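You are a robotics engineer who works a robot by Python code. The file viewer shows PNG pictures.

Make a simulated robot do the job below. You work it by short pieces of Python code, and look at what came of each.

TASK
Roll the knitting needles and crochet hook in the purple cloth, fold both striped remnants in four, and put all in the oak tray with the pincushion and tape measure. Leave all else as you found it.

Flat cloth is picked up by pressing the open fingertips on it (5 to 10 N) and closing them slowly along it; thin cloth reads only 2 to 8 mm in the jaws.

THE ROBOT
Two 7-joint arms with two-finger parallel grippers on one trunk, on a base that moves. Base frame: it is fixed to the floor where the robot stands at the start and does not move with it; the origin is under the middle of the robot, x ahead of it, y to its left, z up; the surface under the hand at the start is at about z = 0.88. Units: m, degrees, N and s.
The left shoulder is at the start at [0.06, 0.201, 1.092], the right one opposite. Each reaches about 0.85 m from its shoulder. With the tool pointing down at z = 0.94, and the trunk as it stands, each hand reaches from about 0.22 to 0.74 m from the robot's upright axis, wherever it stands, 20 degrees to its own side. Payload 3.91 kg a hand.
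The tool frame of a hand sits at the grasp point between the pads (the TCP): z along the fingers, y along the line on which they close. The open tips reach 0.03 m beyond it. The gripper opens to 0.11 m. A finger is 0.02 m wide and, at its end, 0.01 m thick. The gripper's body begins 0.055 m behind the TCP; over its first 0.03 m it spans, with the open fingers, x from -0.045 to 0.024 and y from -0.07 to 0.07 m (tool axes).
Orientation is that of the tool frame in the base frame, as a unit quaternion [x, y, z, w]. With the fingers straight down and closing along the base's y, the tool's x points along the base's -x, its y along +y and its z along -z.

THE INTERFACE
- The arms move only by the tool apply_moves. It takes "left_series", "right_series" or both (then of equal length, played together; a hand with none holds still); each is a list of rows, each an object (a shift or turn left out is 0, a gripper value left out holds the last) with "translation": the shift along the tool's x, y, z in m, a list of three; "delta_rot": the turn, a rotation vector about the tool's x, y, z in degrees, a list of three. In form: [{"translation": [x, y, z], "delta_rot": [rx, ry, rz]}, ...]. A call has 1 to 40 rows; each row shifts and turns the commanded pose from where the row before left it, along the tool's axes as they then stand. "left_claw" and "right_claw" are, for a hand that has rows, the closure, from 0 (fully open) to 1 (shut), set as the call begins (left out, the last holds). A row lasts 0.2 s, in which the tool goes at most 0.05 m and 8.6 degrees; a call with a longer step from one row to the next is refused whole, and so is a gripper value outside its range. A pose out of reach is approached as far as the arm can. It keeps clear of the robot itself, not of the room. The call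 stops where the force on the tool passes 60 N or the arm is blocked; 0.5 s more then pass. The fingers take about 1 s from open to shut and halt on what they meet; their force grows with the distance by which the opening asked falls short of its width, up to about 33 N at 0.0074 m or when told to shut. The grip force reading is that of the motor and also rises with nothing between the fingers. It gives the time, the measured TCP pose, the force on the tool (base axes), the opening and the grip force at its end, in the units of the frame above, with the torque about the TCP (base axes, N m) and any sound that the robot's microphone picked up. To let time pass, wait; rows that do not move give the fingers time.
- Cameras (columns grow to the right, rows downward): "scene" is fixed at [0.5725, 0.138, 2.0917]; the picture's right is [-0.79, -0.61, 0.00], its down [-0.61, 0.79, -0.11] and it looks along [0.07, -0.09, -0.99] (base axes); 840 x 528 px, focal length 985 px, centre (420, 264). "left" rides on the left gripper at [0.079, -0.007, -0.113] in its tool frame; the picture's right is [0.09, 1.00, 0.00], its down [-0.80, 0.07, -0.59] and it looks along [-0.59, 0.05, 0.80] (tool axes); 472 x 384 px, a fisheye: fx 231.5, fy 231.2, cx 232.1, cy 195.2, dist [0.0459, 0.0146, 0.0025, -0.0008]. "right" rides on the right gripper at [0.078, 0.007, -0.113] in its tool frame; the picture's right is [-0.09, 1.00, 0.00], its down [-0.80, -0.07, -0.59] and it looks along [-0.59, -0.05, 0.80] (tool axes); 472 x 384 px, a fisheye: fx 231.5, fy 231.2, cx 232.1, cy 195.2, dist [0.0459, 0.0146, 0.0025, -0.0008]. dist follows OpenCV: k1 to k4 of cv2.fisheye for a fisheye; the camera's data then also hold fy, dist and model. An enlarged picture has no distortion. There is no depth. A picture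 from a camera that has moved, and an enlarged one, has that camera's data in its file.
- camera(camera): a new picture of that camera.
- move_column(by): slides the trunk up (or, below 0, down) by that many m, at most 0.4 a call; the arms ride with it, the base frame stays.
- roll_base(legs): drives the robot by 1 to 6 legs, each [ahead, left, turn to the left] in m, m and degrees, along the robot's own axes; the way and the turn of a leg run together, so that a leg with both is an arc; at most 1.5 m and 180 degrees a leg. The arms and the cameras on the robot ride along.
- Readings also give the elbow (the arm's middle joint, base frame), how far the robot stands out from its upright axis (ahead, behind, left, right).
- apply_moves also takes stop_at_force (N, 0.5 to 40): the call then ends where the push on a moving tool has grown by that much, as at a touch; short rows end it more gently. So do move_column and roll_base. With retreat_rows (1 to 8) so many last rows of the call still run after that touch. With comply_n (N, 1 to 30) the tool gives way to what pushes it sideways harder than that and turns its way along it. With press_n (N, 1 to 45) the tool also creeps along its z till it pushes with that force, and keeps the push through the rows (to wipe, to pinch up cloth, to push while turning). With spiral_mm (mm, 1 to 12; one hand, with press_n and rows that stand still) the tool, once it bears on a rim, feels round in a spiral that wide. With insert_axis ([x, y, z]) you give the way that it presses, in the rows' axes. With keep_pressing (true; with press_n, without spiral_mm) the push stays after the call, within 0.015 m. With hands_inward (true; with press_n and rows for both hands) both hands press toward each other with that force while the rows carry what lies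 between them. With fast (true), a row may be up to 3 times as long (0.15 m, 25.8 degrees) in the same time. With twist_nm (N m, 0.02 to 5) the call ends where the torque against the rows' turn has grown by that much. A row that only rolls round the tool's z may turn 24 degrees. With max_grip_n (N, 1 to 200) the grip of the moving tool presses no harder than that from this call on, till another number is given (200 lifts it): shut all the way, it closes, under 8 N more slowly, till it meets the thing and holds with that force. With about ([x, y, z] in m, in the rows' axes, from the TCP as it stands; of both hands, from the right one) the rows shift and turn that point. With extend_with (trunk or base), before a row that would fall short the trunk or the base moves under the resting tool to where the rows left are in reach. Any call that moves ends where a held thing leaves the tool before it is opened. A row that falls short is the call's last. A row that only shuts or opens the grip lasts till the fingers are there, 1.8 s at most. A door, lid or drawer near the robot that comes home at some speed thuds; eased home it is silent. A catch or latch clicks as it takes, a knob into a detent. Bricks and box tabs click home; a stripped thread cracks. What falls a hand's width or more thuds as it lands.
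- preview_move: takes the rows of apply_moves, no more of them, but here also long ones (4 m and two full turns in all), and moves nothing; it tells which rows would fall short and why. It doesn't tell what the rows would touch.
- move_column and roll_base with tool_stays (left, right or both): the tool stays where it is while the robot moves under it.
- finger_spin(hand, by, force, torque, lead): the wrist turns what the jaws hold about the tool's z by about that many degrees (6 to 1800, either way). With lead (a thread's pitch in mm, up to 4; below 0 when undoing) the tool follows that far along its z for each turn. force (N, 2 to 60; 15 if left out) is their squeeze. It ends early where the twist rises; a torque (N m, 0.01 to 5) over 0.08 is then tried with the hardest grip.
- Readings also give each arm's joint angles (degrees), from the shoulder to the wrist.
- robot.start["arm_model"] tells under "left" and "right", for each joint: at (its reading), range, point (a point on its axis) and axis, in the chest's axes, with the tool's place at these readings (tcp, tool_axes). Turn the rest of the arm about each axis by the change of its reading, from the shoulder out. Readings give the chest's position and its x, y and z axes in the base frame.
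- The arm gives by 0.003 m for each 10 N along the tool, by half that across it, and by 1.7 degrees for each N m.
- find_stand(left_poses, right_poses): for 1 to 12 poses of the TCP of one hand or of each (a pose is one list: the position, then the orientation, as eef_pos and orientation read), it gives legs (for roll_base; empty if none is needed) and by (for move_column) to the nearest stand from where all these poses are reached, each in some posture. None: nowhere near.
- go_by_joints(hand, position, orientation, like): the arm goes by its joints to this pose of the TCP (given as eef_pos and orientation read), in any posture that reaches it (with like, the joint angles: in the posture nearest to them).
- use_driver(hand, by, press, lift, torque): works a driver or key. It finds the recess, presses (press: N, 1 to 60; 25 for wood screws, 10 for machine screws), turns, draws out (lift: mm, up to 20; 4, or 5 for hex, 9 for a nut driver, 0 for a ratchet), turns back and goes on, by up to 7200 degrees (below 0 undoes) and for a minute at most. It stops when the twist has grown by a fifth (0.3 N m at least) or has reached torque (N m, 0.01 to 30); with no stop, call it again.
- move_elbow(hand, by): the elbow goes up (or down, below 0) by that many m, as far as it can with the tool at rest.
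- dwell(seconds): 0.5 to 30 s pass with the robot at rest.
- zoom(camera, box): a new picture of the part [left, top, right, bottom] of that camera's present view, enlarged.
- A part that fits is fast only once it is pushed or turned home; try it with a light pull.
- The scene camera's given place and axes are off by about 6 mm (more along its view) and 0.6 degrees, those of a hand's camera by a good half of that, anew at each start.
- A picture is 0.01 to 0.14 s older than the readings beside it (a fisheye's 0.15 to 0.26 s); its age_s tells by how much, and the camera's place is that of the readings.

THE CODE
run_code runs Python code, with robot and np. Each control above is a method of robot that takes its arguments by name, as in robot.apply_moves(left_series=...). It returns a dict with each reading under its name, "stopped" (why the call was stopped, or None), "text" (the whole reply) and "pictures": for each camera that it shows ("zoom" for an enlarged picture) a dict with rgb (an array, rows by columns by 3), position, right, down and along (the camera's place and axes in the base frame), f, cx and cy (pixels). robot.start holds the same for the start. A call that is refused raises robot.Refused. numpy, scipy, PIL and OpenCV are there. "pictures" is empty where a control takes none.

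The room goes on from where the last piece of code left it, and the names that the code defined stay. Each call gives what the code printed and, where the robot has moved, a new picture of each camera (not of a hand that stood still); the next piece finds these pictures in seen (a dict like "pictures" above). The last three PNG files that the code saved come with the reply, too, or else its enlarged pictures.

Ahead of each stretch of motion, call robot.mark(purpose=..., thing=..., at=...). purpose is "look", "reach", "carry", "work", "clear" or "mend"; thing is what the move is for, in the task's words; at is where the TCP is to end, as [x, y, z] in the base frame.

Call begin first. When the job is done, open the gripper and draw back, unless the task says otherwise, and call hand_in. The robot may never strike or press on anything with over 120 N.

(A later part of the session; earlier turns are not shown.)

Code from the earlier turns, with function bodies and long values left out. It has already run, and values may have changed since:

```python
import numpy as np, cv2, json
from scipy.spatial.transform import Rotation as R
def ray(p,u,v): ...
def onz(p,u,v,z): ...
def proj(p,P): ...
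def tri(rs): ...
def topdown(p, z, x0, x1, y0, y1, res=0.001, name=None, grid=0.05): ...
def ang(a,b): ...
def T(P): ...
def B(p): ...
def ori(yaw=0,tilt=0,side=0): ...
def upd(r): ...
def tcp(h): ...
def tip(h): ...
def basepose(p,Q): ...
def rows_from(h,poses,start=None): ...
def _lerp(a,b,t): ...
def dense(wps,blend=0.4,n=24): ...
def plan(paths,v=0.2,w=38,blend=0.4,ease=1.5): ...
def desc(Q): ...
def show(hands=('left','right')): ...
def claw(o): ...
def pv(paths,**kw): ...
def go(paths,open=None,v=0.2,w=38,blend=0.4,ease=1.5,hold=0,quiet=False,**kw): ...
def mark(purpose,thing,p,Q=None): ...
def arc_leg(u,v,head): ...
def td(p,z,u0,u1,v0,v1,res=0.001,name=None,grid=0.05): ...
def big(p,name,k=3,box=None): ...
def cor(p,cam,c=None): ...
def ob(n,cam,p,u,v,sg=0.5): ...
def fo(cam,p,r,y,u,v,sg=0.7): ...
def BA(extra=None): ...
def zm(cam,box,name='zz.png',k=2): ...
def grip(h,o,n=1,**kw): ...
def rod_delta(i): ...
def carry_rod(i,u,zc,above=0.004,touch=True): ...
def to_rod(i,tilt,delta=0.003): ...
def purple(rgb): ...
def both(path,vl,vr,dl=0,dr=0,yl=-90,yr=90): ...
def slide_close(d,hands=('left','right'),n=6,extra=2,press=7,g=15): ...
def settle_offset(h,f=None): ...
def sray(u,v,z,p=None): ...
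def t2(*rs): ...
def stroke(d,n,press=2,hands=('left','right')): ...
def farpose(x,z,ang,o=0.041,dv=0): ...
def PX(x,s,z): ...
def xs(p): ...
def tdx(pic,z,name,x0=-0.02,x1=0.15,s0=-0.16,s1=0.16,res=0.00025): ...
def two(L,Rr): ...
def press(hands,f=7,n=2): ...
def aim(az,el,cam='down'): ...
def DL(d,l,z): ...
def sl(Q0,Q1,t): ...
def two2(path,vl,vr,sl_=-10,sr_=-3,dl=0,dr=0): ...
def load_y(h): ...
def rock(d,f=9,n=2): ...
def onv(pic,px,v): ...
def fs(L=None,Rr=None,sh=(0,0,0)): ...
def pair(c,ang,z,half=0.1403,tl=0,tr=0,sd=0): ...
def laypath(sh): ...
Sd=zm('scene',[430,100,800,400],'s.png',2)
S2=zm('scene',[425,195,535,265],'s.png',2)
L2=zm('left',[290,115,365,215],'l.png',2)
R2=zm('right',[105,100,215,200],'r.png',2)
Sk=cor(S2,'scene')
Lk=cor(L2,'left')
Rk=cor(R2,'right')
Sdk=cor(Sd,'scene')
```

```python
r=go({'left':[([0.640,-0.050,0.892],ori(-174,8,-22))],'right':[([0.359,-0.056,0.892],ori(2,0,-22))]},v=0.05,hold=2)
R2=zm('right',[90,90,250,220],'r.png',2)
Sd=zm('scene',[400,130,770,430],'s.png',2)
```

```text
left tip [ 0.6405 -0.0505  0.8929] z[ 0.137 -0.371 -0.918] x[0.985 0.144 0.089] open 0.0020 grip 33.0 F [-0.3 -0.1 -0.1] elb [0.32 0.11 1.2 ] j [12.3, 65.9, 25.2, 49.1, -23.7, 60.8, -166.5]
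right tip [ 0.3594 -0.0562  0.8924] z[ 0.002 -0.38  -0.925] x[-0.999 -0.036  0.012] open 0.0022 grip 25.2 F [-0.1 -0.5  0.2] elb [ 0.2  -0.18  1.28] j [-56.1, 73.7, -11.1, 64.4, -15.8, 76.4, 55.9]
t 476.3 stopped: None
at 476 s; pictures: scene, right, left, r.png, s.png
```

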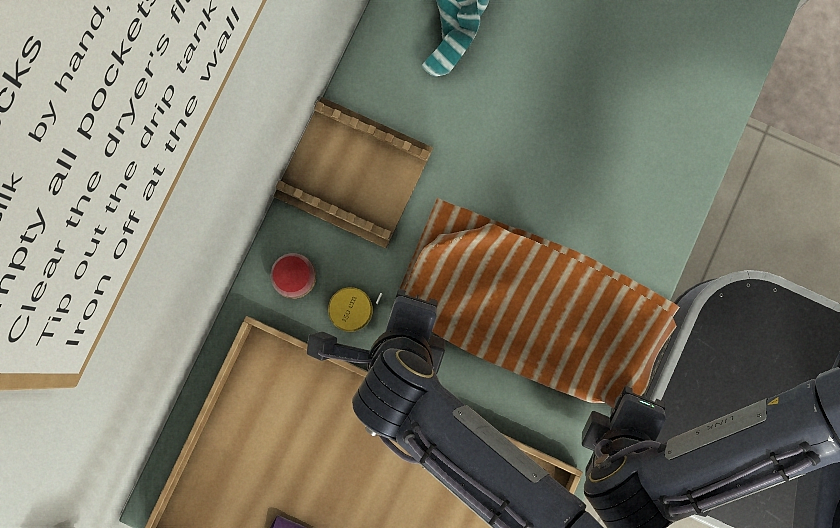

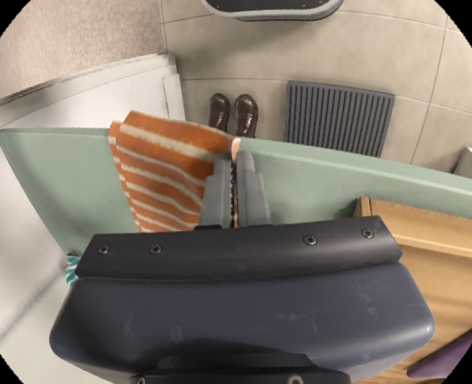

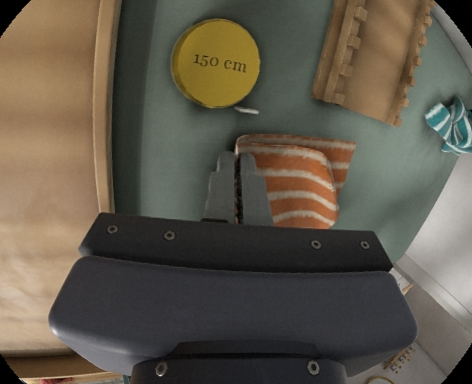

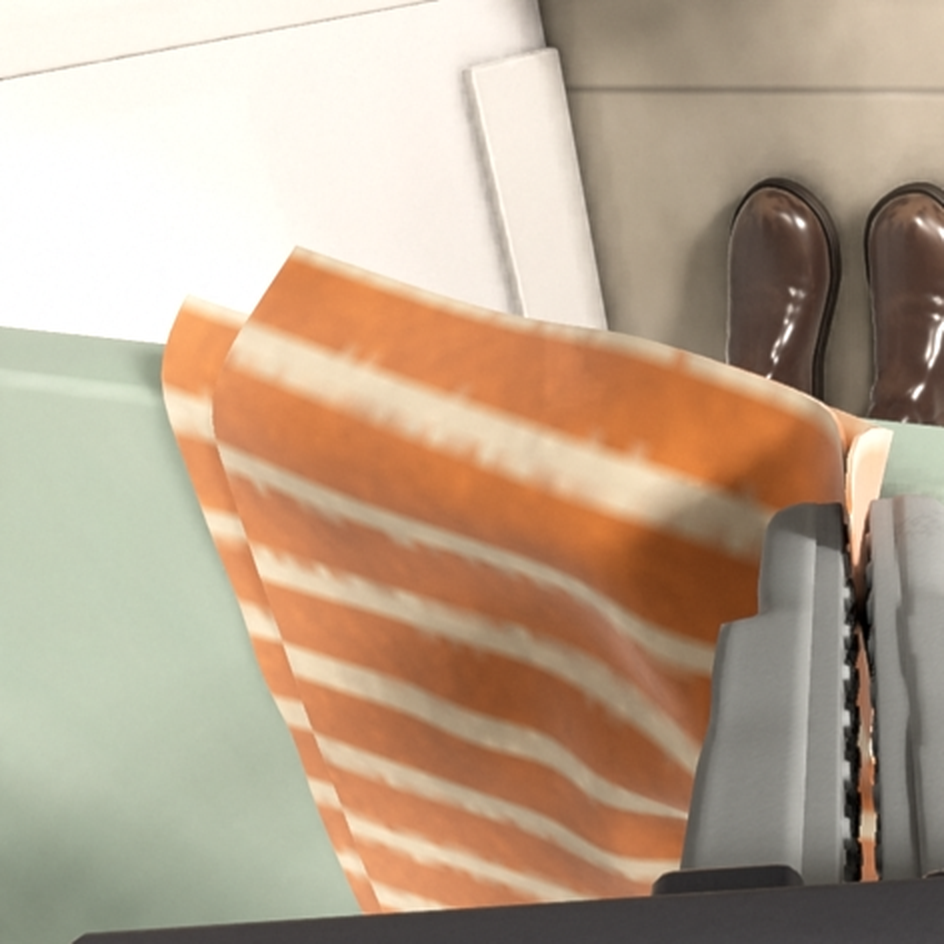

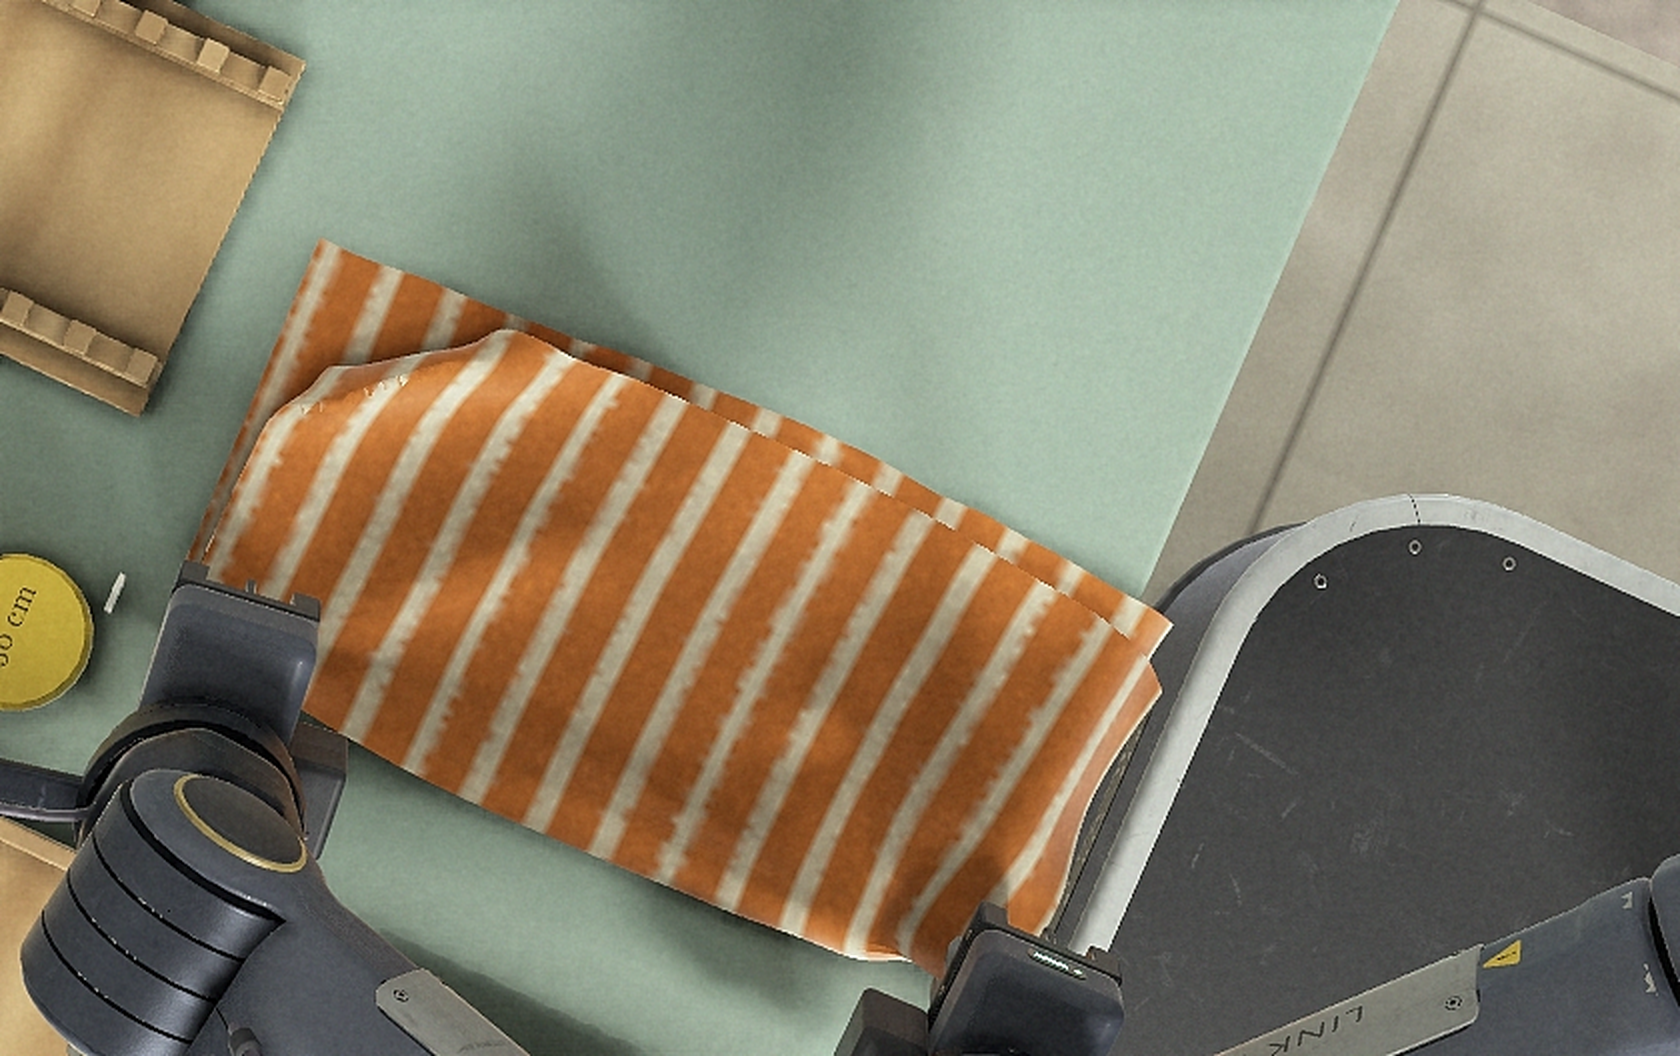

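```python
Sk=cor(Sd,'scene')
r1=T(onz(Sk,305/2,408/2,0.897));r2=T(onz(Sk,403/2,380/2,0.90));print(r1,r2,T(onz(Sk,322/2,238/2,0.883)))
g=r1*0.5+r2*0.5
r=grip(['left','right'],0.014,n=1,max_grip_n=30)
QLg=ori(-145,6,0)
mark('mend','striped remnant (orange), open the tucked corner',[g[0],g[1],0.887],QLg)
P={'left':[([0.637,-0.040,0.92],ori(-172,8,-20)),([0.635,-0.07,0.945],ori(-160,7,-8)),([g[0],g[1]+0.01,0.94],QLg),([g[0],g[1]-0.003,0.92],QLg)],
   'right':[([0.357,-0.045,0.92],ori(4,2,-20)),([0.345,-0.07,0.955],ori(30,14,-8)),([0.32,-0.14,0.955],ori(62,33,0)),([0.305,-0.185,0.925],ori(90,50,0))]}
pv(P,v=0.15)
```

```text
[ 0.6472 -0.1358  0.897 ] [ 0.6205 -0.1585  0.9   ] [ 0.6677 -0.1946  0.883 ]
left tip [ 0.6406 -0.0508  0.8927] z[ 0.137 -0.373 -0.918] x[0.986 0.144 0.089] open 0.0140 grip 0.0 F [-0.3 -0.1  0. ] elb [0.32 0.11 1.2 ] j [12.3, 65.9, 25.2, 49.0, -23.7, 60.9, -166.5]
right tip [ 0.3594 -0.0555  0.8926] z[ 0.    -0.38  -0.925] x[-0.999 -0.035  0.014] open 0.0142 grip 0.2 F [-0.1 -0.4  0.3] elb [ 0.2  -0.18  1.27] j [-56.2, 73.8, -11.1, 64.1, -15.8, 76.6, 55.9]
t 477.1 stopped: None
rows 15 every row is in reach
at 477 s; pictures: scene, right, left
```

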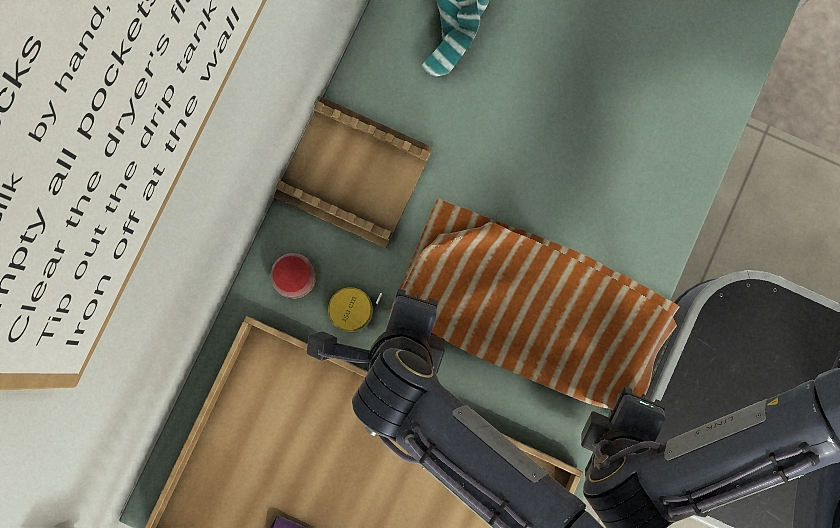

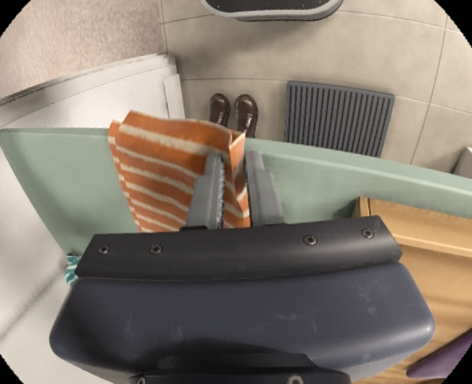

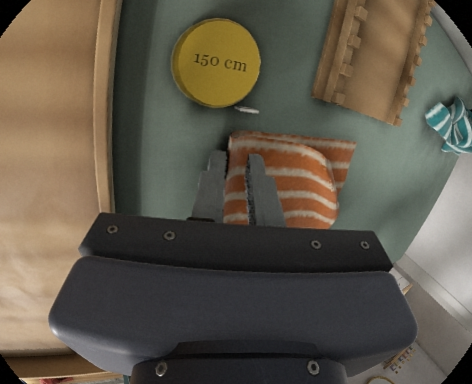

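```python
r=go(P,v=0.15,open={'left':0.045,'right':0.05},hold=2)
Ld=zm('left',[130,60,360,250],'l.png',2)
Rd=zm('right',[130,60,360,250],'r.png',2)
Sd=zm('scene',[400,130,770,430],'s.png',2)
```

```text
left tip [ 0.6339 -0.1487  0.9195] z[ 0.104 -0.    -0.995] x[0.816 0.572 0.085] open 0.0450 grip 0.1 F [-0.1  0.  -0.1] elb [ 0.33 -0.03  1.22] j [-12.7, 71.5, 8.8, 38.0, -30.8, 72.7, -120.6]
right tip [ 0.3049 -0.1855  0.9247] z[ 0.764  0.002 -0.646] x[-0.002 -1.    -0.006] open 0.0502 grip 0.0 F [ 0.  -0.4  0.4] elb [ 0.06 -0.23  1.38] j [-80.2, 51.7, -20.4, 137.0, -107.9, 38.5, 79.0]
t 481.9 stopped: None
at 482 s; pictures: scene, right, left, l.png, r.png, s.png
```

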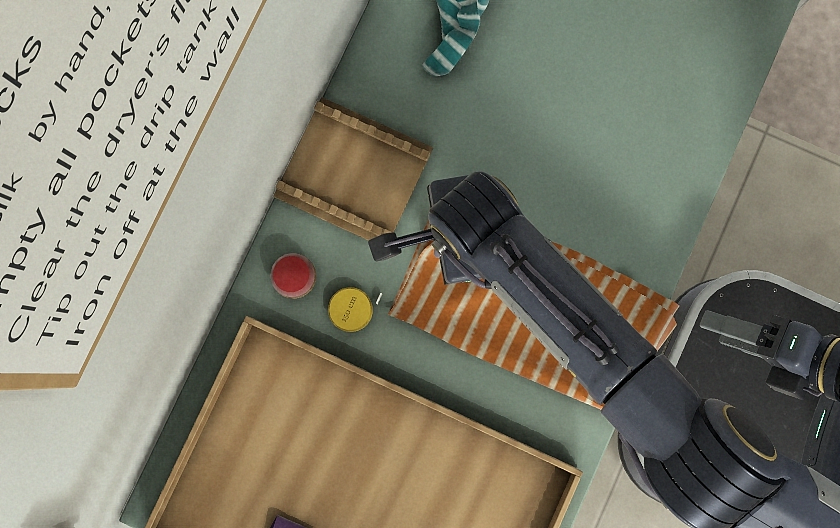

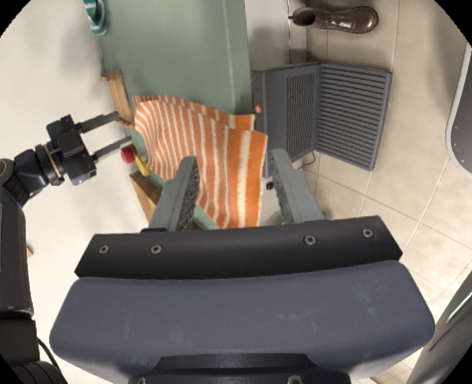

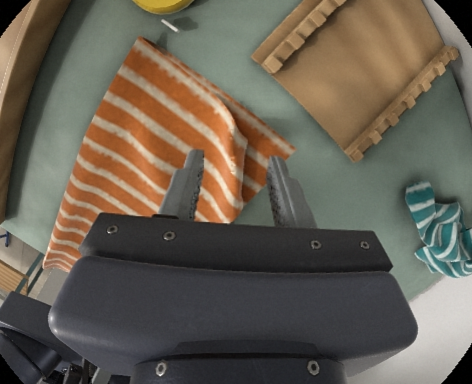

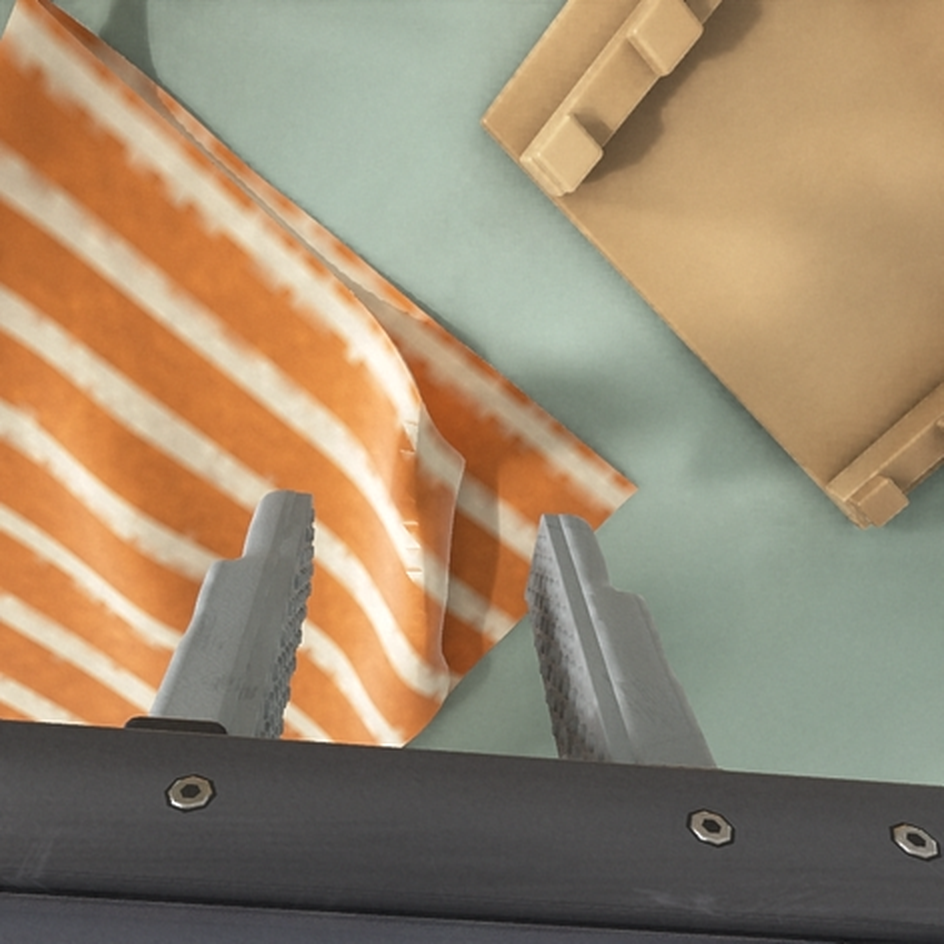

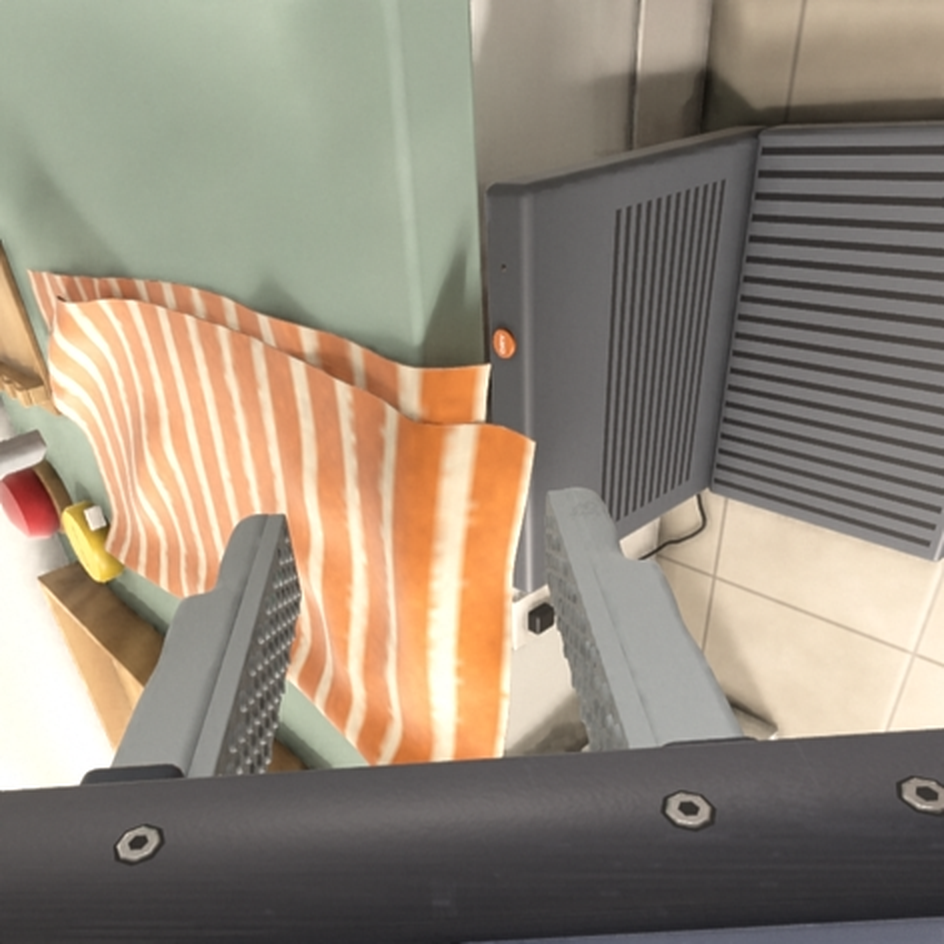

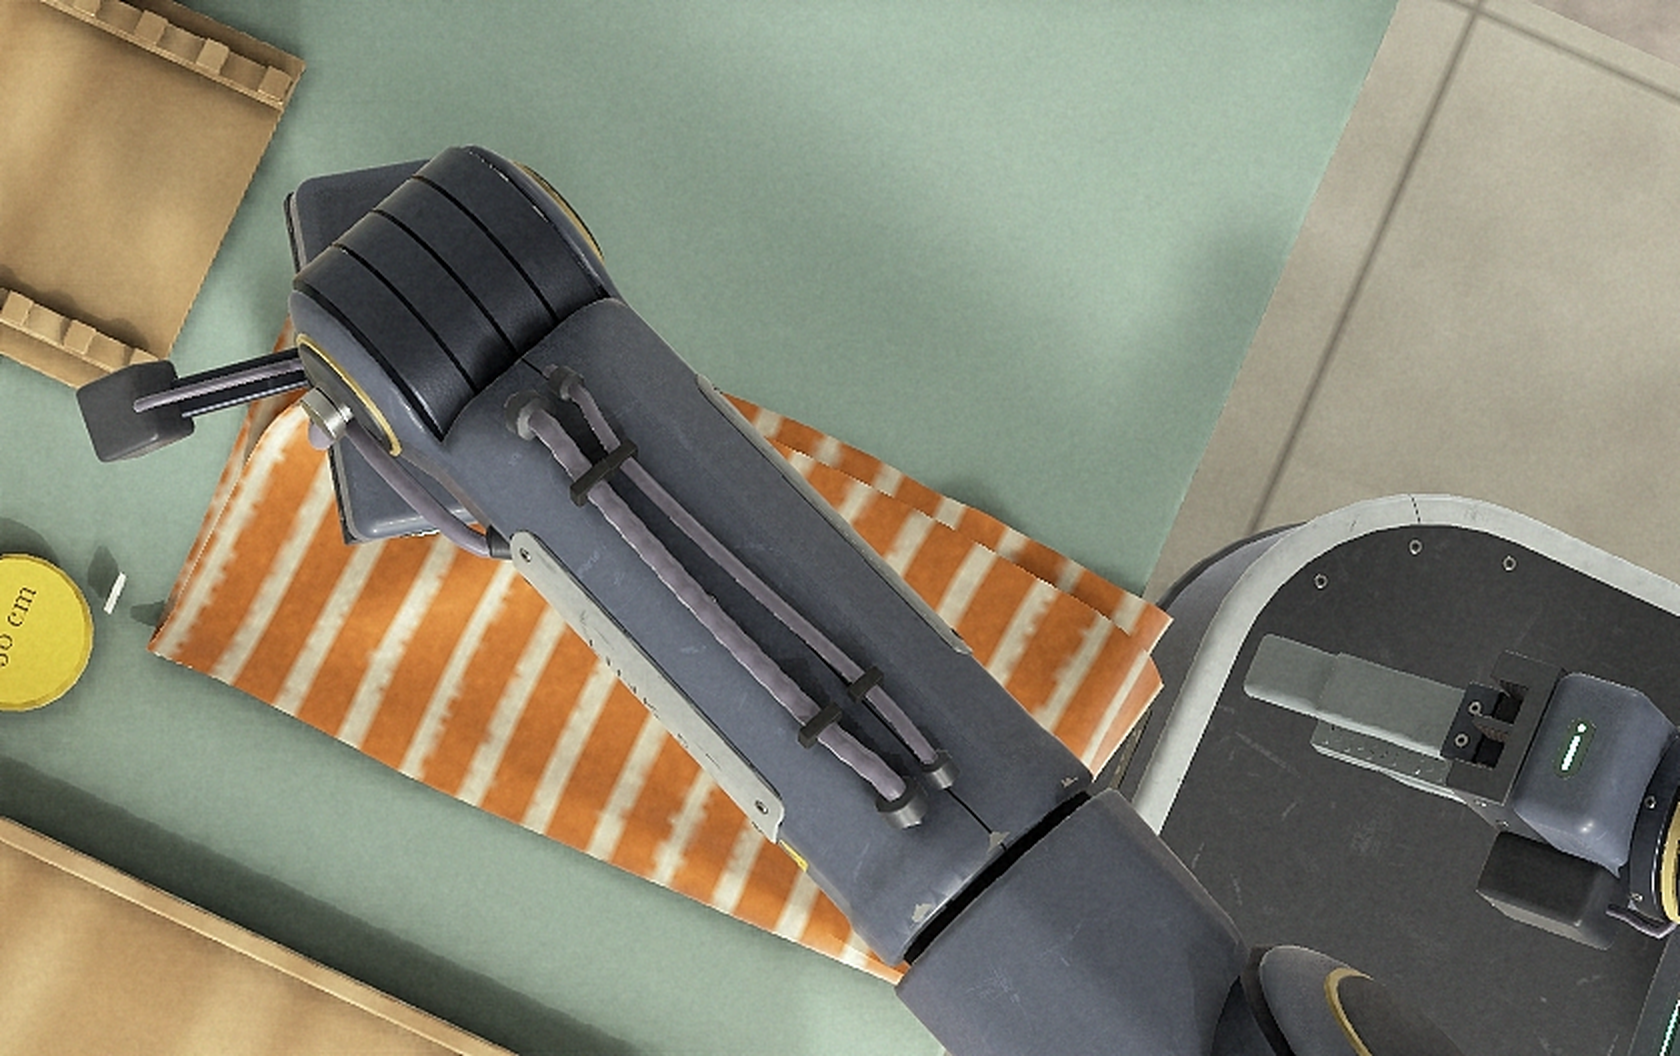

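```python
L2=zm('left',[205,110,275,215],'l.png',2)
R2=zm('right',[120,85,175,175],'r.png',2)
```

```text
at 482 s; pictures: l.png, r.png
```

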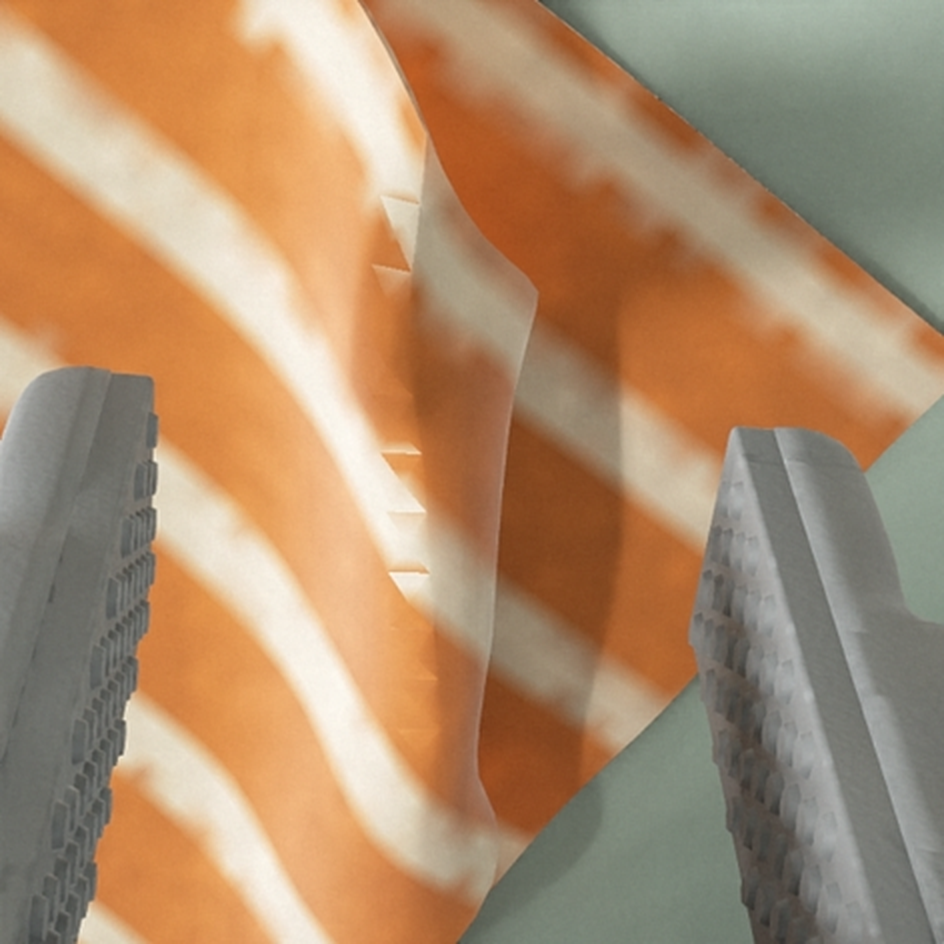

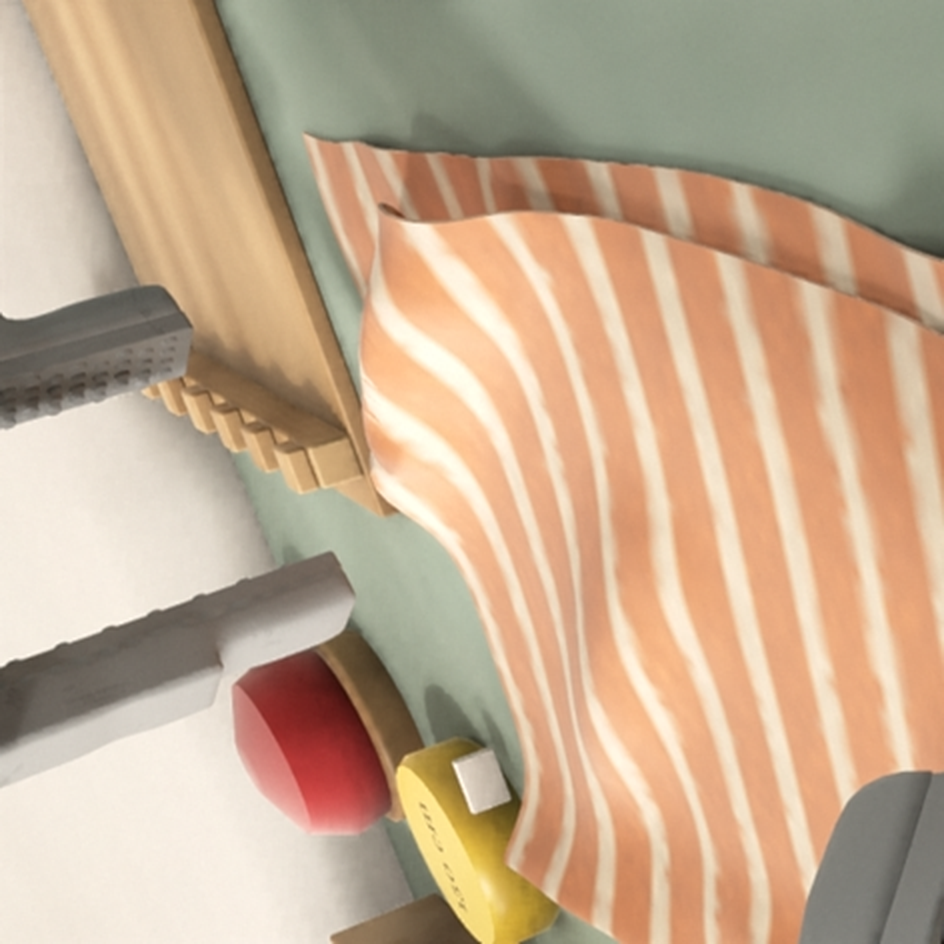

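```python
dout=np.array([0.574,-0.819,0]);dax=np.array([0.819,0.574,0])
def lean(a): return R.from_rotvec(np.radians(-a)*dax)*QLg
print(lean(30).apply([0,0,1]))
p=np.array([g[0],g[1]-0.003,0.886])
r=go({'left':[(p,QLg)]},v=0.06,quiet=True)
r=grip('left',0.001,n=1,max_grip_n=10)
Ld=zm('left',[170,90,320,230],'l0.png',2)
if r['left_opening']>0.0013:
    r=go({'left':[(p-dout*0.006+[0,0,0.03],lean(15)),(p-dout*0.016+[0,0,0.055],lean(32))]},v=0.06,hold=3)
    Ld=zm('left',[150,70,340,240],'l.png',2)
    R2=zm('right',[90,70,190,190],'r.png',2)
```

```text
[ 0.3853 -0.4007 -0.8313]
left tip [ 0.634  -0.1508  0.8863] z[ 0.107 -0.003 -0.994] x[0.814 0.574 0.085] open 0.0023 grip 7.3 F [-0.3  0.1  0.1] elb [ 0.33 -0.03  1.2 ] j [-11.7, 73.7, 8.4, 39.4, -31.2, 68.7, -119.9]
t 486.2 stopped: None
left tip [ 0.6241 -0.137   0.9413] z[ 0.403 -0.419 -0.814] x[0.786 0.615 0.072] open 0.0022 grip 10.4 F [-0.1 -0.2 -0.1] elb [0.29 0.1  1.27] j [6.7, 53.6, 21.9, 75.0, -24.4, 30.6, -126.1]
t 488.8 stopped: None
at 489 s; pictures: scene, left, l0.png, l.png, r.png
```

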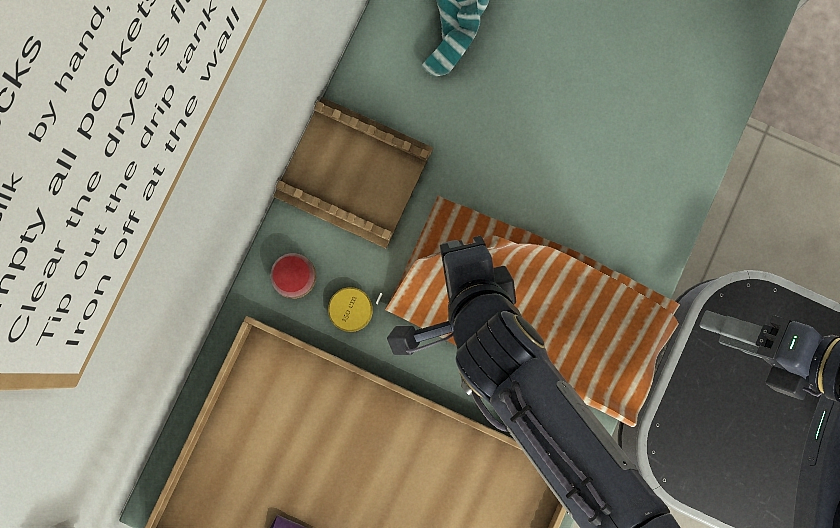

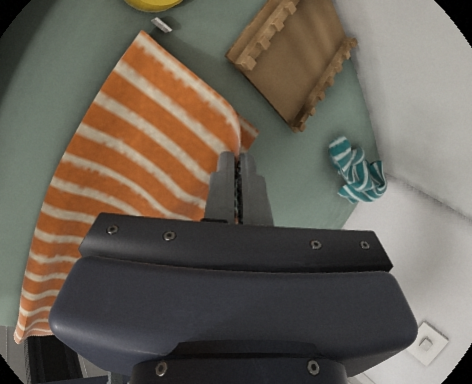

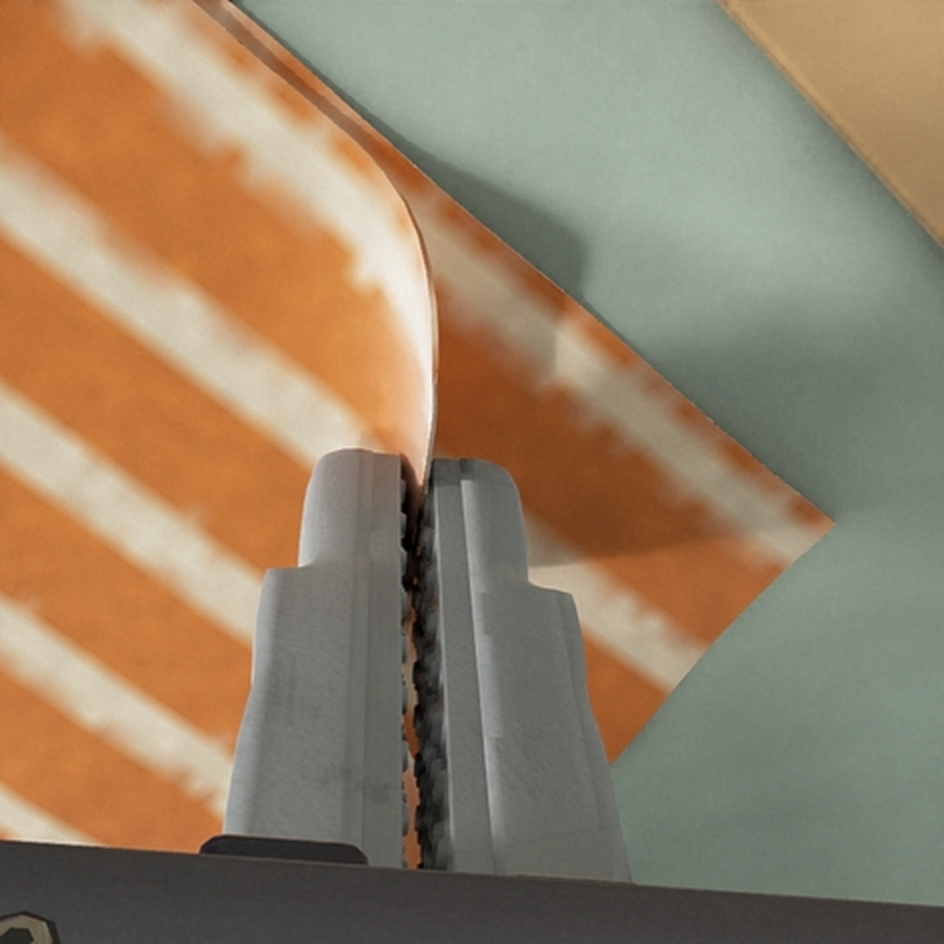

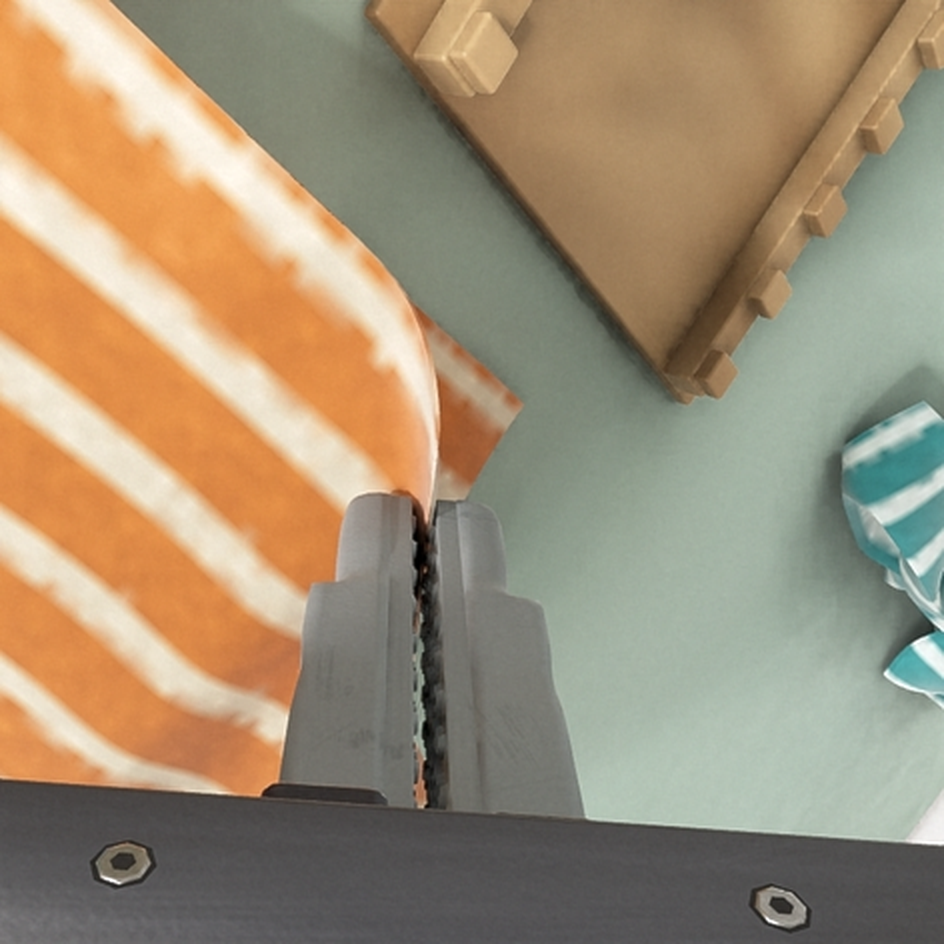

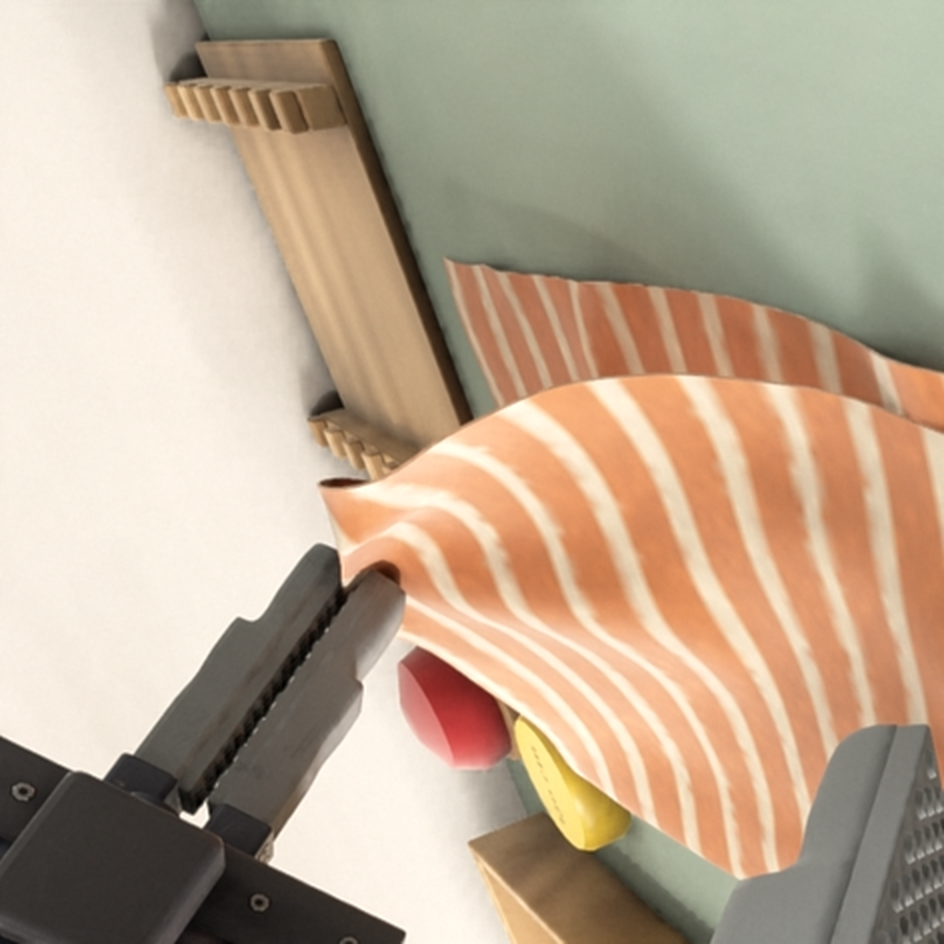

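```python
S2=zm('scene',[405,210,525,290],'s.png',2)
L2=zm('left',[205,95,275,170],'l.png',2)
R2=zm('right',[112,110,162,165],'r.png',2)
```

```text
at 489 s; pictures: s.png, l.png, r.png
```

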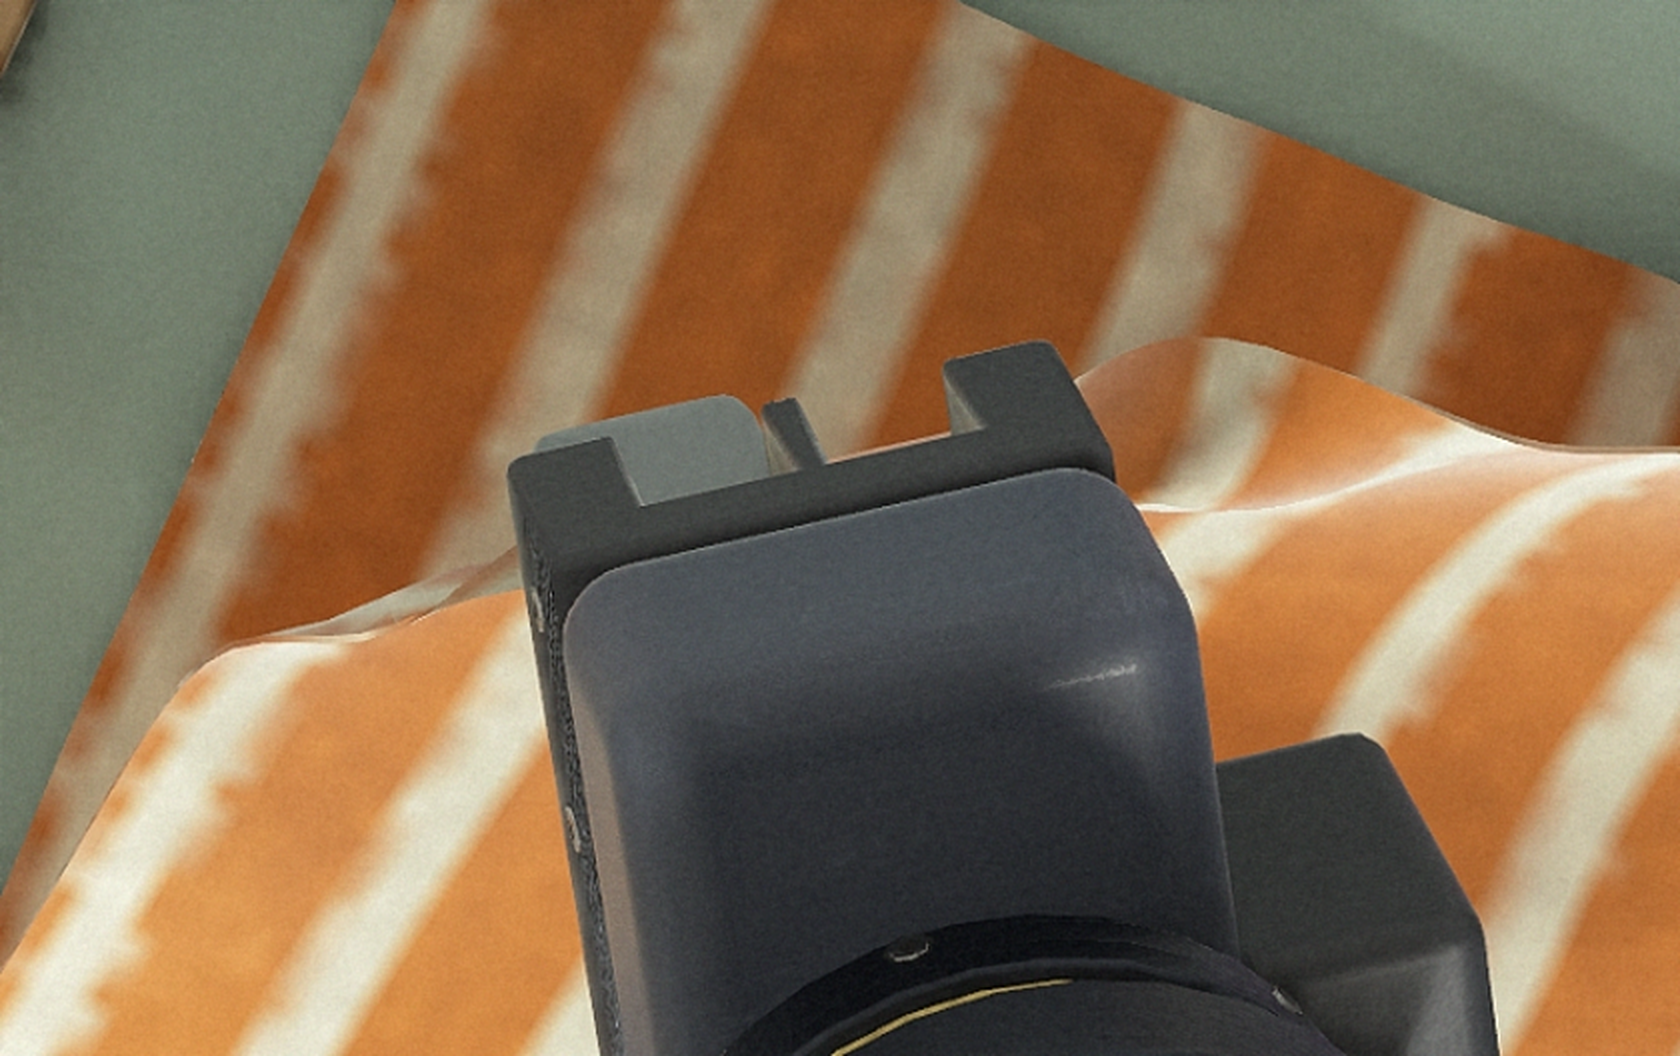

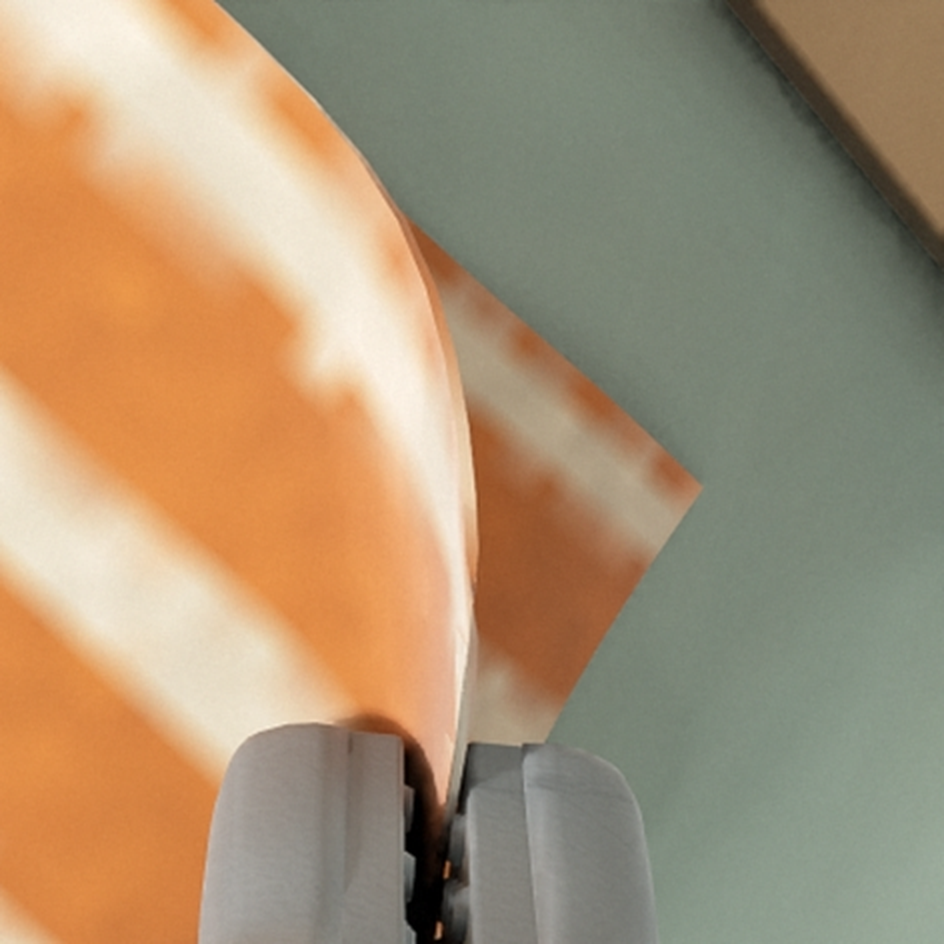

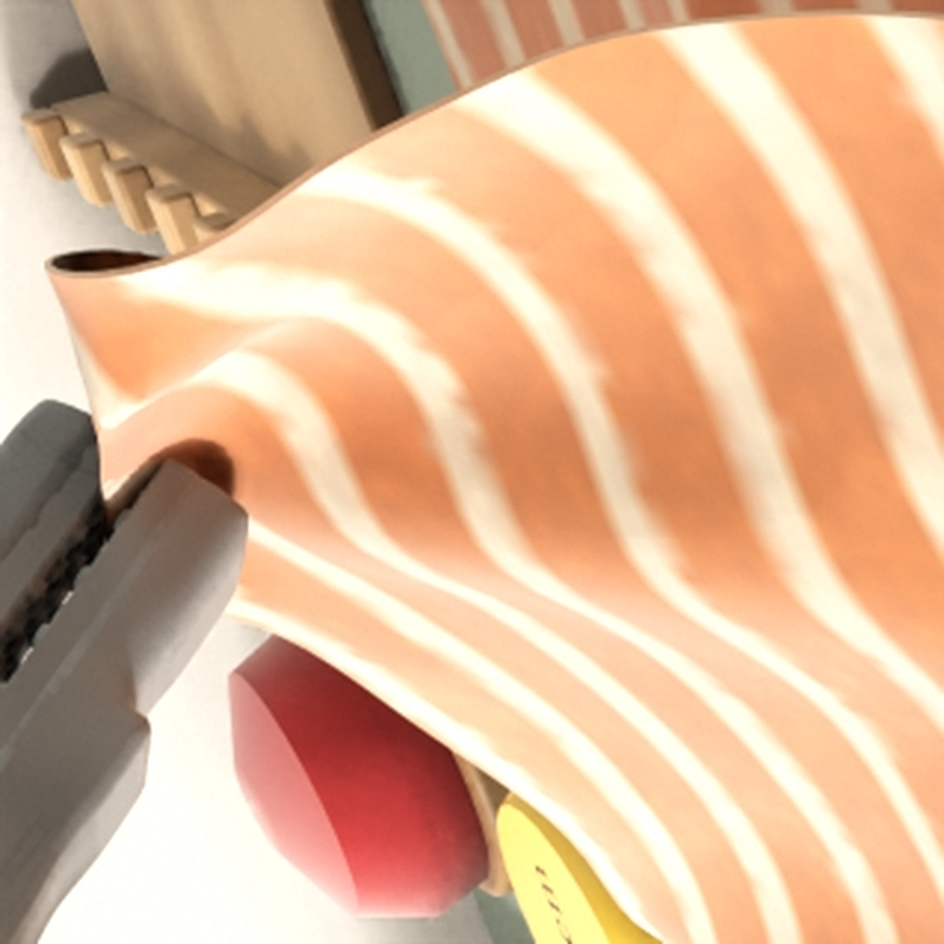

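```python
r=go({'left':[(p-dout*0.05+[0,0,0.062],lean(22)),(p-dout*0.09+[0,0,0.045],lean(15))]},v=0.07,hold=3)
S2=zm('scene',[400,200,560,340],'s.png',2)
L2=zm('left',[185,75,345,215],'l.png',2)
R2=zm('right',[100,100,200,210],'r.png',2)
```

```text
left tip [ 0.5827 -0.076   0.9308] z[ 0.251 -0.207 -0.946] x[0.803 0.59  0.084] open 0.0022 grip 9.7 F [-0.2 -0.2 -0.1] elb [0.27 0.09 1.3 ] j [3.1, 49.2, 14.6, 76.3, -28.8, 44.6, -122.9]
t 490.9 stopped: None
at 491 s; pictures: scene, left, s.png, l.png, r.png
```

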